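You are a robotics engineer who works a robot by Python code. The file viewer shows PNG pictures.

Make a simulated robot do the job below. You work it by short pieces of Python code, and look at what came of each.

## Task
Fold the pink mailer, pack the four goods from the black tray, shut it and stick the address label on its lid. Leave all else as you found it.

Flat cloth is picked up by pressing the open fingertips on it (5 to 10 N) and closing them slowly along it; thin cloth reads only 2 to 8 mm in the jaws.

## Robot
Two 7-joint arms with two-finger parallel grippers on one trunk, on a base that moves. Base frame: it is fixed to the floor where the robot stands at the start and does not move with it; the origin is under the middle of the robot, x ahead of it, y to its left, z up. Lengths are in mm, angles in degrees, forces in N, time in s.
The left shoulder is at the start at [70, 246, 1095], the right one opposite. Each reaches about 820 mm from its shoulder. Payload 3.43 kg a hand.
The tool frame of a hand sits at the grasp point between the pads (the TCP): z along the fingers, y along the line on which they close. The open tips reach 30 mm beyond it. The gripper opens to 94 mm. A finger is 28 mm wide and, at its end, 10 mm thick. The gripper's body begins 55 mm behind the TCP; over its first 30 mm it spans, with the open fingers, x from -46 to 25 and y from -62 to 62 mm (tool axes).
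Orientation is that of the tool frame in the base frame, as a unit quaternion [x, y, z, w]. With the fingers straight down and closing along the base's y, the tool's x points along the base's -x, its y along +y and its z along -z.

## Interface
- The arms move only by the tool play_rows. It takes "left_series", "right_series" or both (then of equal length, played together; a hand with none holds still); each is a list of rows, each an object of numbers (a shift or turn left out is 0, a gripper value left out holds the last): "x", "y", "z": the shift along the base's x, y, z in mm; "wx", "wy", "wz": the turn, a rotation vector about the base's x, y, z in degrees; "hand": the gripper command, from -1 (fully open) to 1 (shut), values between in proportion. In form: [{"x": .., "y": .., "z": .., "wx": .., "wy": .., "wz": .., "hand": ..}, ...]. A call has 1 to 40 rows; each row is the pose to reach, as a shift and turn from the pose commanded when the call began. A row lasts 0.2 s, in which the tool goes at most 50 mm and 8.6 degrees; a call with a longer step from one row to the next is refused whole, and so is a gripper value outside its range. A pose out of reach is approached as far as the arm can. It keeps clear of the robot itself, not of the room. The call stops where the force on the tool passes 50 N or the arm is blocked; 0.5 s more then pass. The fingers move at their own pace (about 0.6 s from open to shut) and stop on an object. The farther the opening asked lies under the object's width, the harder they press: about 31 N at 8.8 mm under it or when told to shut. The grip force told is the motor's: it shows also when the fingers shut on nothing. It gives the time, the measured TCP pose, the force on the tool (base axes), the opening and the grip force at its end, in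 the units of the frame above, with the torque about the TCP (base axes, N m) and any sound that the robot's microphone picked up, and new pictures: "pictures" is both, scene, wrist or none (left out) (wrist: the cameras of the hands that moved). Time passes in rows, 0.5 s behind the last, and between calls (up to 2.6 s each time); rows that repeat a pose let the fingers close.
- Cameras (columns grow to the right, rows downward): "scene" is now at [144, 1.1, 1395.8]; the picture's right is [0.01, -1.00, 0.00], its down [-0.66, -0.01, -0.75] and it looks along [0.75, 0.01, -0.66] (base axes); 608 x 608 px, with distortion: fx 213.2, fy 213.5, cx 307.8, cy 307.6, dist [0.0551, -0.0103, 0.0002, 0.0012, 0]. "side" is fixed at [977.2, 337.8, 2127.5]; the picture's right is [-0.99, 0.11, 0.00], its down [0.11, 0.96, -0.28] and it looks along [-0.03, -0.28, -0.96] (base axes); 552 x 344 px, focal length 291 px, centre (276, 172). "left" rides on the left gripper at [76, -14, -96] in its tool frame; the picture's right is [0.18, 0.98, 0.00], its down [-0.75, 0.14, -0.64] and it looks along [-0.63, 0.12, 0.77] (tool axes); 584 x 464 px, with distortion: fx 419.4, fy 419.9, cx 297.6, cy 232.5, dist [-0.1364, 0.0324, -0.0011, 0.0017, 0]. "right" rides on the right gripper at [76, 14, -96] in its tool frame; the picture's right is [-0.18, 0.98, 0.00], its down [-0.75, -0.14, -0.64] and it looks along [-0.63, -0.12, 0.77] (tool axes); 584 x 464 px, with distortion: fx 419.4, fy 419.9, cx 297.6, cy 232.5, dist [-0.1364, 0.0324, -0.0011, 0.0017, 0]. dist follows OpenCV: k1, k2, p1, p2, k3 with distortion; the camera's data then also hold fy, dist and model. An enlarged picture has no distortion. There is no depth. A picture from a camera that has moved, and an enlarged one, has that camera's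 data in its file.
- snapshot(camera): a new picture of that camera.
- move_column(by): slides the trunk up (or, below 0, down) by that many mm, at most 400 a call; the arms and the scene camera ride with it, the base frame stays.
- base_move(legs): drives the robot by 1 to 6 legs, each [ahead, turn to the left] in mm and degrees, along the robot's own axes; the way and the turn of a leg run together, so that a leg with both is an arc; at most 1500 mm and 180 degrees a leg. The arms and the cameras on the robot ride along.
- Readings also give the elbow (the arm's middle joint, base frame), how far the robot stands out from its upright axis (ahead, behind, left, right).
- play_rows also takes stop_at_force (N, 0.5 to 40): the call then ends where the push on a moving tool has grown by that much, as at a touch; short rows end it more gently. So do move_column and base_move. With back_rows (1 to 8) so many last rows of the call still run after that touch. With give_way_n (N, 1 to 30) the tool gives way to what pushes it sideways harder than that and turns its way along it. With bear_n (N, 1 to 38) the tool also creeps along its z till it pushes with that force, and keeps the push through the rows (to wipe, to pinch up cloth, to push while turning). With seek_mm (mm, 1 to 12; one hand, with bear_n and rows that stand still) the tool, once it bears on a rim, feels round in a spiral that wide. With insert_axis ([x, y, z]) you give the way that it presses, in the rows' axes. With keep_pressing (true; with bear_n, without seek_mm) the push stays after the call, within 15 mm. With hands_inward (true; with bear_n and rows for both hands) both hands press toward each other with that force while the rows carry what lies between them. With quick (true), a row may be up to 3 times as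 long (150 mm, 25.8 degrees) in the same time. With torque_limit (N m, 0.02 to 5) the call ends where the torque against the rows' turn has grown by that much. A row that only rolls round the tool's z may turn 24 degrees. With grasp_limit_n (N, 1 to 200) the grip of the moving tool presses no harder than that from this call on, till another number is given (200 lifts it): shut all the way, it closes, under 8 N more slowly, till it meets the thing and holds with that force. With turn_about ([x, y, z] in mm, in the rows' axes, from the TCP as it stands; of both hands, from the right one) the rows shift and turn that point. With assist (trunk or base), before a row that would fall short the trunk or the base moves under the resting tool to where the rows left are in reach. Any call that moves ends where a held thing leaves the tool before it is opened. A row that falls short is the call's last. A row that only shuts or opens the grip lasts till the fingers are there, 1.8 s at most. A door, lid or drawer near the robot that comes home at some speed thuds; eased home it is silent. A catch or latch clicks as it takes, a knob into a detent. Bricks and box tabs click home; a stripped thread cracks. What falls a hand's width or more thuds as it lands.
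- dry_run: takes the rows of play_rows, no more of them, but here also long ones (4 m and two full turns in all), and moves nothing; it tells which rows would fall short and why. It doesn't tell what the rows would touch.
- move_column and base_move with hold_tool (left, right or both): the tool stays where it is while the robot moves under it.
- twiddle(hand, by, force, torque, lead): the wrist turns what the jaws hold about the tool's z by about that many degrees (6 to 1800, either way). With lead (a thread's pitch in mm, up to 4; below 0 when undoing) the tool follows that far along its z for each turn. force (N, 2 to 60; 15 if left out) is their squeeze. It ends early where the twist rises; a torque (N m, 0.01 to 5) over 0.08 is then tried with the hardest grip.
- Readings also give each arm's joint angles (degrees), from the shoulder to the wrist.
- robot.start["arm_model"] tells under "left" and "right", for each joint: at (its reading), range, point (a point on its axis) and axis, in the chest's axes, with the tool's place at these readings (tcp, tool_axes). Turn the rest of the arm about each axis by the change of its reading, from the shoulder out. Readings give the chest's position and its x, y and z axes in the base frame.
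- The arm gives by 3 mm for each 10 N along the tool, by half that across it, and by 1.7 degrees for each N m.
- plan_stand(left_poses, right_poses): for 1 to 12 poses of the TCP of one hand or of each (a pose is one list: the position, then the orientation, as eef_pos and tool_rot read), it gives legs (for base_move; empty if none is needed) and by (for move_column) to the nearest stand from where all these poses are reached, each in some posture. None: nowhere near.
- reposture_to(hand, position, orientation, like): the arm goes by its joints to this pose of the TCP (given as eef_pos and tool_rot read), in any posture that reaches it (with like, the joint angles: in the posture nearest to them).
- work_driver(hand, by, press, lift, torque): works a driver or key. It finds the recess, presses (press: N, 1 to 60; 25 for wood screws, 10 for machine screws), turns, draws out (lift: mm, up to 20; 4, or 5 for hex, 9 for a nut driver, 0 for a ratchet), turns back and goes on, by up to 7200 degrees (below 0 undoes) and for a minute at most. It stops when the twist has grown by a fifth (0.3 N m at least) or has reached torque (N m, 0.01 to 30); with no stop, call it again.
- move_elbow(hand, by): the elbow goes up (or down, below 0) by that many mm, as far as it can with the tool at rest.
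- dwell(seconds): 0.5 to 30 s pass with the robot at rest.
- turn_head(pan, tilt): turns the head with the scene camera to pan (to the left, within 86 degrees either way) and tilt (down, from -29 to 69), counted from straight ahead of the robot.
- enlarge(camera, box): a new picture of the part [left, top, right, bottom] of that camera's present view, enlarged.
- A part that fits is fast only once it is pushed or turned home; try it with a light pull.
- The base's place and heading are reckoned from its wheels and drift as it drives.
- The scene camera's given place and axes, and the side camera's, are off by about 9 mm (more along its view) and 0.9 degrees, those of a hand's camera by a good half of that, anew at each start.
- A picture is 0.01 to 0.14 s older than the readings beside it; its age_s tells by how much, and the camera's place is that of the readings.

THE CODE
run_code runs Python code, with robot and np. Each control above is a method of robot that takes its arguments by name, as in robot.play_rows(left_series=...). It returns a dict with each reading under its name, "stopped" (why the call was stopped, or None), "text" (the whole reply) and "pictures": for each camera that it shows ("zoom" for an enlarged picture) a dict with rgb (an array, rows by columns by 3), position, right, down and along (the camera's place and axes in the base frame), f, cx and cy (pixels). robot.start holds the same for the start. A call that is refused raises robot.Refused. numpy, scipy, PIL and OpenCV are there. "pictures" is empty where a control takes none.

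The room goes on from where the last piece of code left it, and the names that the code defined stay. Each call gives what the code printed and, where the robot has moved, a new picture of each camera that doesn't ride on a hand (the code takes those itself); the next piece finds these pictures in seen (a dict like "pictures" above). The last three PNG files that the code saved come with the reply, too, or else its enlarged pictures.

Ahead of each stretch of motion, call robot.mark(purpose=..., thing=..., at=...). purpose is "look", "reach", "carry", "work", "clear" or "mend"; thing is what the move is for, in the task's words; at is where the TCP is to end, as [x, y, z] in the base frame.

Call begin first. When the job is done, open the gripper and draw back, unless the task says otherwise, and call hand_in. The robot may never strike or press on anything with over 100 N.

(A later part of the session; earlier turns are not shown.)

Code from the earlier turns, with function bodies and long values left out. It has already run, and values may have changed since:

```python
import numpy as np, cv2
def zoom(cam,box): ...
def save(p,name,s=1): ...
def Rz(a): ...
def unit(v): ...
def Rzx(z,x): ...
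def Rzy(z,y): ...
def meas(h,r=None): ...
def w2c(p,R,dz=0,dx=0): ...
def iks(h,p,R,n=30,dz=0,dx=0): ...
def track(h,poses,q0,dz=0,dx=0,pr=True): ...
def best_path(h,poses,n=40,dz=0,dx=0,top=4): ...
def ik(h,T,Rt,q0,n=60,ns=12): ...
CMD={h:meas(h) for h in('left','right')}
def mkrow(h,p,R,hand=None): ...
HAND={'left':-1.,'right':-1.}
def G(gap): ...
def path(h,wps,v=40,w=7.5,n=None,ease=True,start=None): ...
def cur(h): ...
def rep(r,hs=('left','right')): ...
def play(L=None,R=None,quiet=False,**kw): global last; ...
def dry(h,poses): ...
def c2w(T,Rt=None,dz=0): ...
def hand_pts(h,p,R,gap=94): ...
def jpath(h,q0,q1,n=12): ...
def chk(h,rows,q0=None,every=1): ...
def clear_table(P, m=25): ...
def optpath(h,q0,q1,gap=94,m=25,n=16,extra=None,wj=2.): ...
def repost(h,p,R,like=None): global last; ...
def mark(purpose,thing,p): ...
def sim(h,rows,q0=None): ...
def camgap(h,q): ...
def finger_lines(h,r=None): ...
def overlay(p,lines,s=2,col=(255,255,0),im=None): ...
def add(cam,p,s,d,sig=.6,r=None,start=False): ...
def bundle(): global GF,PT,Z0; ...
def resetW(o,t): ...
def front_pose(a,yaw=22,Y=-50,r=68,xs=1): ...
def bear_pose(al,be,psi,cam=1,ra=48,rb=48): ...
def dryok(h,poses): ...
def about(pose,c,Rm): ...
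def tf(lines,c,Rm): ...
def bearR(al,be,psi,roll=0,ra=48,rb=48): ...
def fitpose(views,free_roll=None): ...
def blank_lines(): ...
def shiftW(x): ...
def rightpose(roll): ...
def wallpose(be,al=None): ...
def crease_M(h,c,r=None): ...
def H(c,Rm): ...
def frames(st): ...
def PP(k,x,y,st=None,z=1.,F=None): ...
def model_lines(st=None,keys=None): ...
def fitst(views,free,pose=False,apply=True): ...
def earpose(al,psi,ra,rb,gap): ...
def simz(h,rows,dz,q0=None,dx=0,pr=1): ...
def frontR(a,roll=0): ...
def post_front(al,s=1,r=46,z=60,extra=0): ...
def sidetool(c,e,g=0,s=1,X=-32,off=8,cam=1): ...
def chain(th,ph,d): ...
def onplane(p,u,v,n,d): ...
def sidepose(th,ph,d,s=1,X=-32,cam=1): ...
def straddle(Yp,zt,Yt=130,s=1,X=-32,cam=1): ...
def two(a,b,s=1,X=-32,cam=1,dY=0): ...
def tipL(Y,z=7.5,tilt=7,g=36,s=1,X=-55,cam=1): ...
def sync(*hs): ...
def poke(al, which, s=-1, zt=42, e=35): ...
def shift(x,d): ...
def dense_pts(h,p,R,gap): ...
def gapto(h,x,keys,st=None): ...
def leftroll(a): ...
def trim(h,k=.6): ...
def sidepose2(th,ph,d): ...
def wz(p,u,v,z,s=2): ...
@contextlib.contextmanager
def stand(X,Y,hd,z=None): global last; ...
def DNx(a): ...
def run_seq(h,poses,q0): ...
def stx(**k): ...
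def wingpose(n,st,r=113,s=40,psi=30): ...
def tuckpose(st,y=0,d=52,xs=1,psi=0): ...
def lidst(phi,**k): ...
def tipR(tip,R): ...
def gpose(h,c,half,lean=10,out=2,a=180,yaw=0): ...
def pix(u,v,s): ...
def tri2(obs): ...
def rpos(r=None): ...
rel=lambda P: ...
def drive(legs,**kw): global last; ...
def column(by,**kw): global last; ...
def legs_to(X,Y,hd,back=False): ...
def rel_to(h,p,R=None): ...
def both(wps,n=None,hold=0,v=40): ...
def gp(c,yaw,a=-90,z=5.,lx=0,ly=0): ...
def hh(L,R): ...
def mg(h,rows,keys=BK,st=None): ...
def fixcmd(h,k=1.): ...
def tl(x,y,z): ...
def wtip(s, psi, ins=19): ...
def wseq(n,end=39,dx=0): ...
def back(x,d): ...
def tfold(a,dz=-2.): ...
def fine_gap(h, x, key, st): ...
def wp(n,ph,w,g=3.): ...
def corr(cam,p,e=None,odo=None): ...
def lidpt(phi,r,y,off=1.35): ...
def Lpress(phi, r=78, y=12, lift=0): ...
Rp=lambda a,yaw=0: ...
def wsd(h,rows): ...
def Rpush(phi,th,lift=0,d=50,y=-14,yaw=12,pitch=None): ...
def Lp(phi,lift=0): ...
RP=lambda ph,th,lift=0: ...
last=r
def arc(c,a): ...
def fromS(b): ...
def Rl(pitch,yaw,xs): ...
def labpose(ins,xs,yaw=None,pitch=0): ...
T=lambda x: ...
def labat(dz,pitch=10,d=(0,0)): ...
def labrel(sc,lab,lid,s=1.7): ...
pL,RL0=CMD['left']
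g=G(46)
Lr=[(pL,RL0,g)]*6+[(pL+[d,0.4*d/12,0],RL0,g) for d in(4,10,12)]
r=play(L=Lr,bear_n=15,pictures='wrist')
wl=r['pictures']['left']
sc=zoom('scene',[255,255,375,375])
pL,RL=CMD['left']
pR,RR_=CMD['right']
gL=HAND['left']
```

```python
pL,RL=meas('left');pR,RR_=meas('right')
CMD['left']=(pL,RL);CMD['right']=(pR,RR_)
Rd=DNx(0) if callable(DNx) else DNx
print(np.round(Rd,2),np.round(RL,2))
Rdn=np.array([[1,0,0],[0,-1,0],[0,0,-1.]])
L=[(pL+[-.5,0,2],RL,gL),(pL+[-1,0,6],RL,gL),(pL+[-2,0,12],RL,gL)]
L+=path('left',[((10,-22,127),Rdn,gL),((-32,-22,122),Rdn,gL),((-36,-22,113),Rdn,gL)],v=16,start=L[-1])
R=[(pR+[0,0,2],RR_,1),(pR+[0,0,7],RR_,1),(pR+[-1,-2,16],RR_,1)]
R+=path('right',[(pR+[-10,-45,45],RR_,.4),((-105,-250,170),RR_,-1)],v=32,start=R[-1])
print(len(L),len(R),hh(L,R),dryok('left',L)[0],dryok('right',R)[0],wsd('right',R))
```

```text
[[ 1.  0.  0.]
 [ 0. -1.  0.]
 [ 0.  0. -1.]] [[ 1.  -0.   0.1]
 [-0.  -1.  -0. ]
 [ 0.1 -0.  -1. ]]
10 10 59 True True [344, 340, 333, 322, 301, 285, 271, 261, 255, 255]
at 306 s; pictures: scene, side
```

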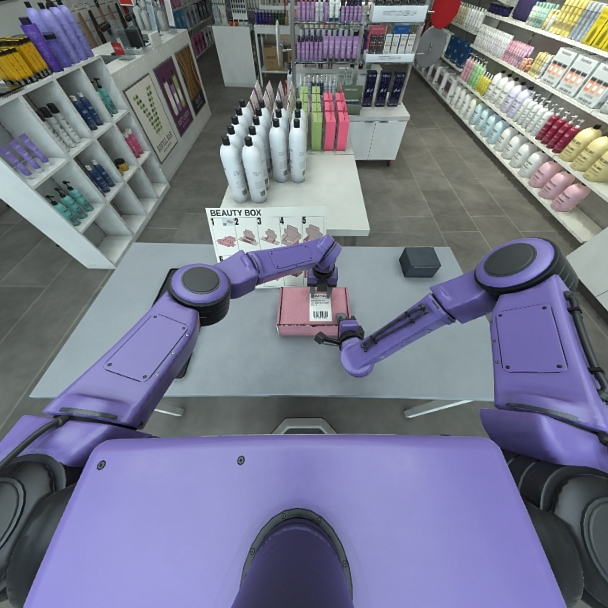

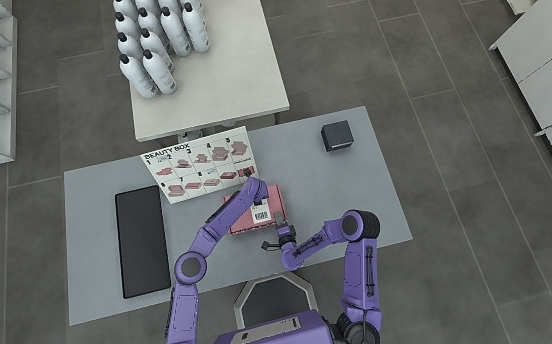

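```python
L=[(pL+[-.5,0,2],RL,gL),(pL+[-1,0,6],RL,gL),(pL+[-2,0,13],RL,gL)]
L+=path('left',[((10,-22,131),Rdn,gL),((-32,-22,126),Rdn,gL),((-36,-22,118),Rdn,gL)],v=16,start=L[-1])
R=[(pR+[0,0,3],RR_,1),(pR+[0,0,9],RR_,1),(pR+[0,-2,19],RR_,1)]
R+=path('right',[(pR+[-3,-45,48],RR_,.5),((-72,-275,155),RR_,-1)],v=34,start=R[-1])
print(len(L),len(R),hh(L,R),dryok('left',L)[0],dryok('right',R)[0],wsd('right',R))
mark('reach','address label',L[-1][0])
r=play(L=L,R=R)
print(meas('left'),meas('right'))
zoom('scene',[255,255,375,375])
```

```text
10 10 59 True True [343, 339, 332, 320, 301, 292, 287, 287, 291, 295]
t=308.3 stop=None
 left p [-30.3 -22.1 110.2] dp [ 5.7 -0.1 -7.8] dw [-0.  -0.6  0.2] F [ 0.5 -0.1  0. ] M [-0.03, -0.01, 0.01] gap 46.0 gf 0.0 q [88, 2, 71, 72, 70, 84, 45]
 right p [ -73.9 -275.2  146. ] dp [-1.9 -0.2 -9. ] dw [-0.1  1.8  0.6] F [-0.1 -0.6 -0.8] M [-0.0, -0.01, 0.06] gap 94.2 gf 0.1 q [136, 56, -5, 135, -40, 61, 32]
 left joints allow a turn about the tool's z of: [220.0, -130.0]
 right joints allow a turn about the tool's z of: [250.0, -180.0]
 stops so far: 1, the hardest at 58 N
(array([-30.3, -22.1, 110.2]), array([[ 1.,  0.,  0.],
       [ 0., -1., -0.],
       [ 0.,  0., -1.]])) (array([ -73.9, -275.2,  146. ]), array([[-0.1,  0.5,  0.9],
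       [ 1. ,  0. ,  0.1],
       [ 0. ,  0.9, -0.5]]))
at 308 s; pictures: scene, side, 475_zoom.png
```

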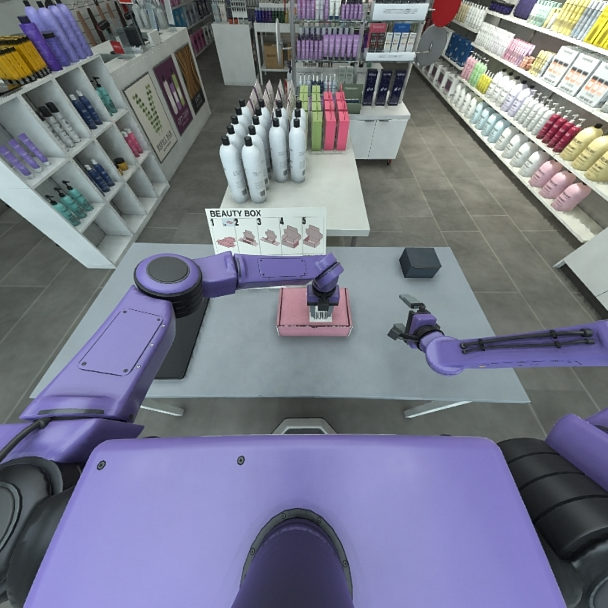

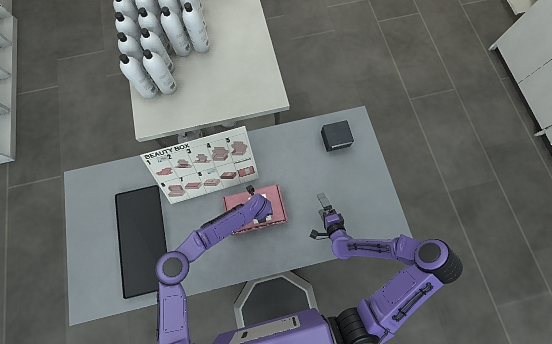

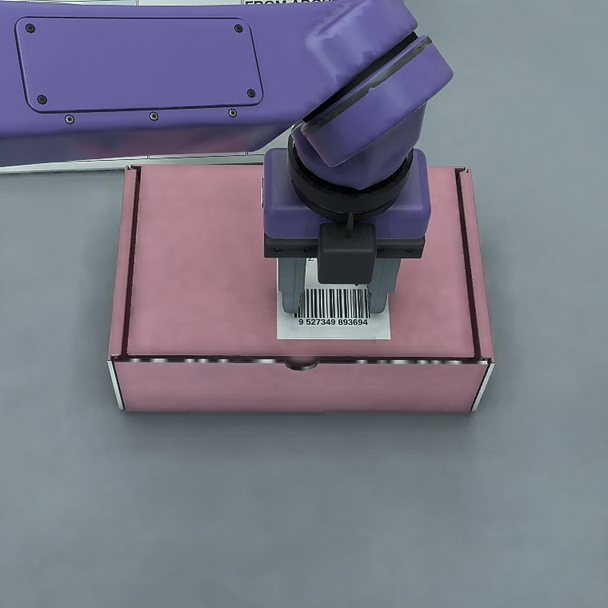

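```python
fixcmd('left');fixcmd('right')
p,R0=CMD['left']
mark('work','address label',p+[0,0,-3])
r=play(L=[(p,R0,gL)]*9,bear_n=16)
zoom('scene',[255,255,375,375])
```

```text
t=310.4 stop=None
 left p [-30.5 -23.1 107. ] dp [0. 0. 0.] dw [0. 0. 0.] F [-1.4  2.4 16.4] M [0.1, -0.17, 0.02] gap 46.0 gf 0.0 q [88, 2, 70, 72, 69, 83, 46]
 right p [ -74.6 -275.7  146.5] dp [-0.8 -0.5  0.5] dw [-0.1 -0.1 -0.2] F [-0.  -0.3 -0.1] M [-0.04, 0.03, 0.02] gap 94.2 gf 0.1 q [136, 56, -5, 135, -40, 61, 32]
 left joints allow a turn about the tool's z of: [220.0, -130.0]
 stops so far: 1, the hardest at 58 N
at 310 s; pictures: scene, side, 478_zoom.png
```

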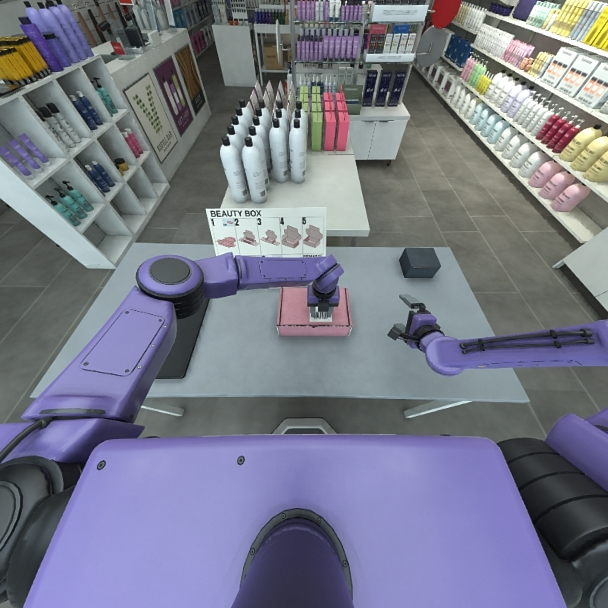

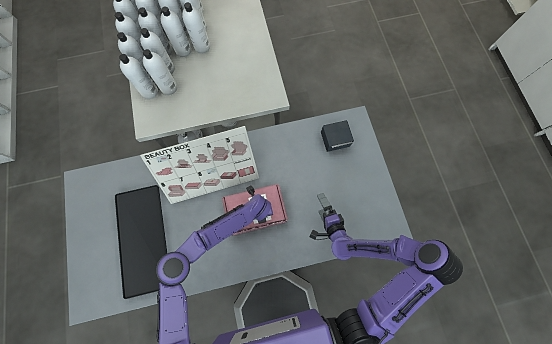

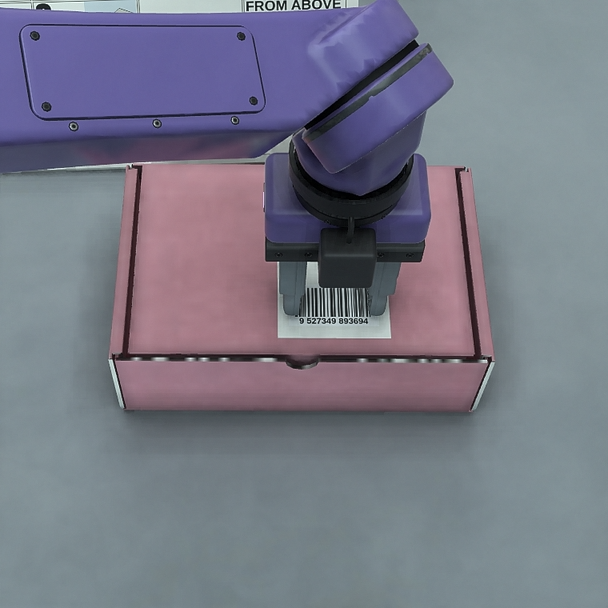

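```python
p,R0=CMD['left']
L=[(p+[0,0,5],R0,gL),(p+[0,0,16],R0,gL)]
L+=path('left',[(p+[-6,35,65],R0,-.5),((-75,240,205),R0,-1)],v=38,start=L[-1])
print(len(L),dryok('left',L)[0],wsd('left',L))
mark('clear','address label',L[-1][0])
r=play(L=L)
z1=zoom('scene',[262,262,366,366]);z2=zoom('side',[210,175,300,240]);z3=zoom('scene',[195,190,345,300])
```

```text
11 True [540, 538, 528, 508, 489, 469, 449, 430, 411, 394, 389]
t=313.2 stop=None
 left p [-76.2 242.3 199.1] dp [-1.2  2.3 -5.9] dw [-0.5  0.4 -0.2] F [-0.4  0.2  0.6] M [0.01, -0.01, 0.04] gap 92.2 gf 0.0 q [108, 54, 63, 115, 68, 88, 31]
 right p [ -75.3 -275.5  145.5] dp [-1.5 -0.3 -0.5] dw [-0.   0.  -0.2] F [-0.4 -0.8  0.2] M [-0.01, 0.02, 0.0] gap 94.2 gf 0.0 q [136, 56, -5, 135, -40, 61, 32]
 left joints allow a turn about the tool's z of: [200.0, -150.0]
 stops so far: 1, the hardest at 58 N
at 313 s; pictures: scene, side, 482_zoom.png, 483_zoom.png, 484_zoom.png
```

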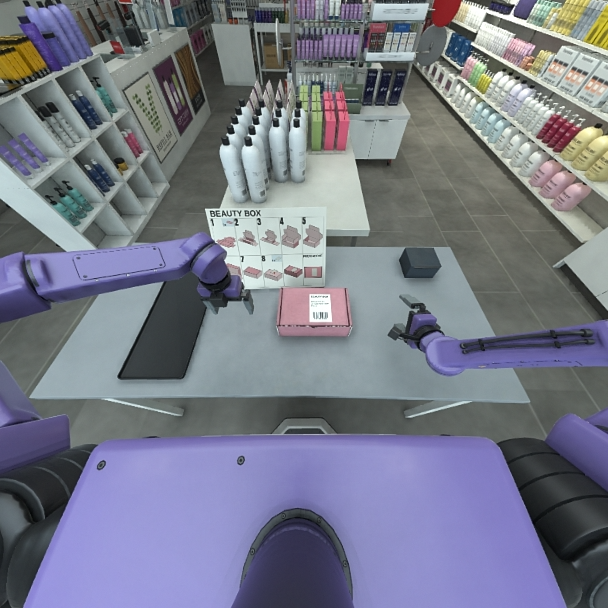

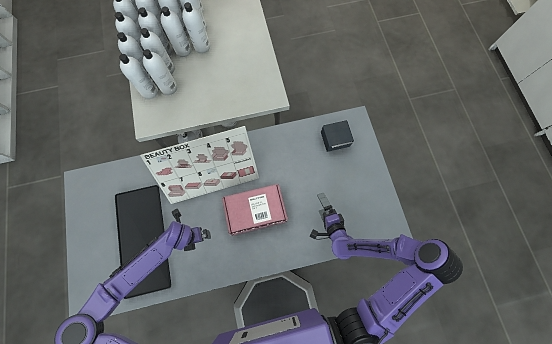

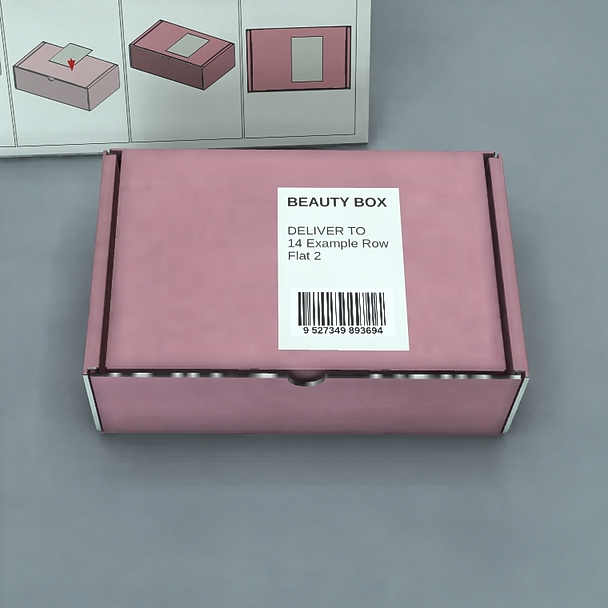

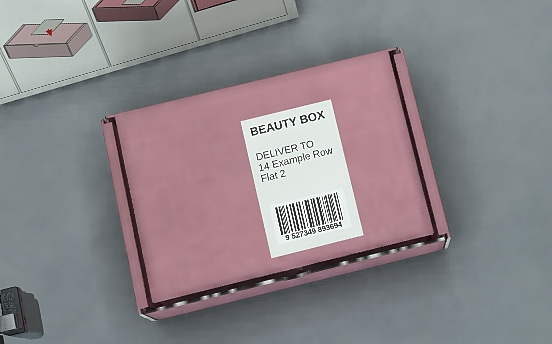

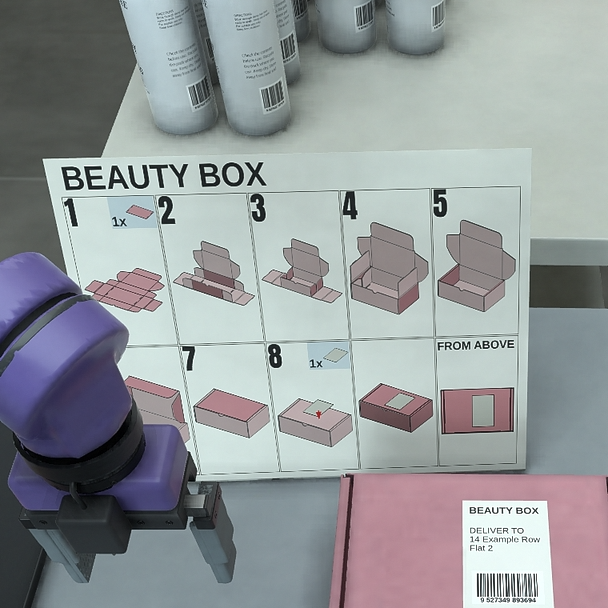

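```python
s0=robot.start['pictures']['side']['rgb'];s1=robot.snapshot(camera='side')['pictures']['side']['rgb']
save(np.vstack([np.asarray(s0),np.asarray(s1)]),'cmp.png',1.6)
a=robot.snapshot(camera='right')['pictures']['right'];b=robot.snapshot(camera='left')['pictures']['left']
save(a,'r.png',1.3);save(b,'l.png',1.3)
```

```text
at 313 s; pictures: cmp.png, r.png, l.png
```

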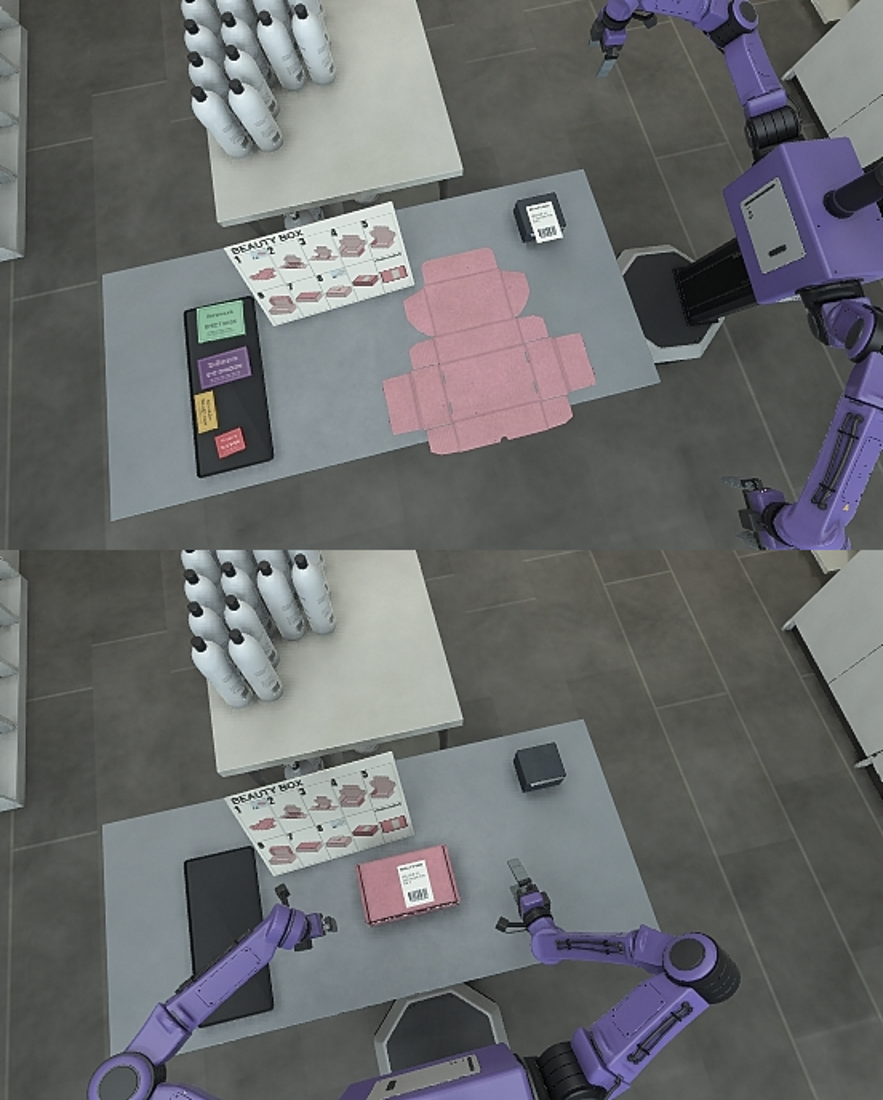

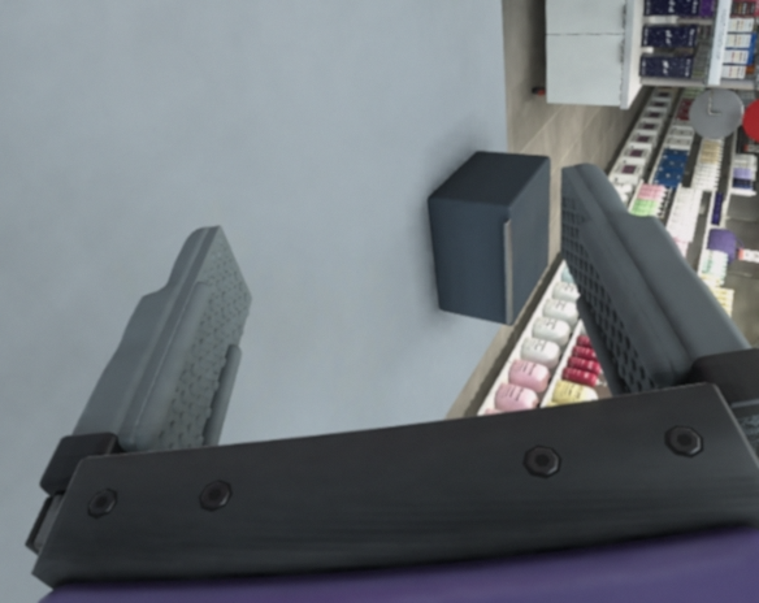

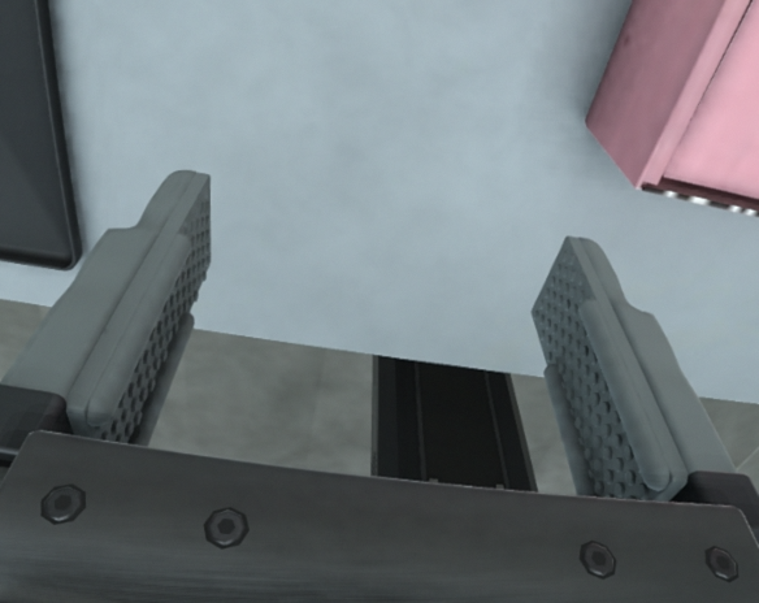

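Request:
hand_in()

```text
Handed in.
```

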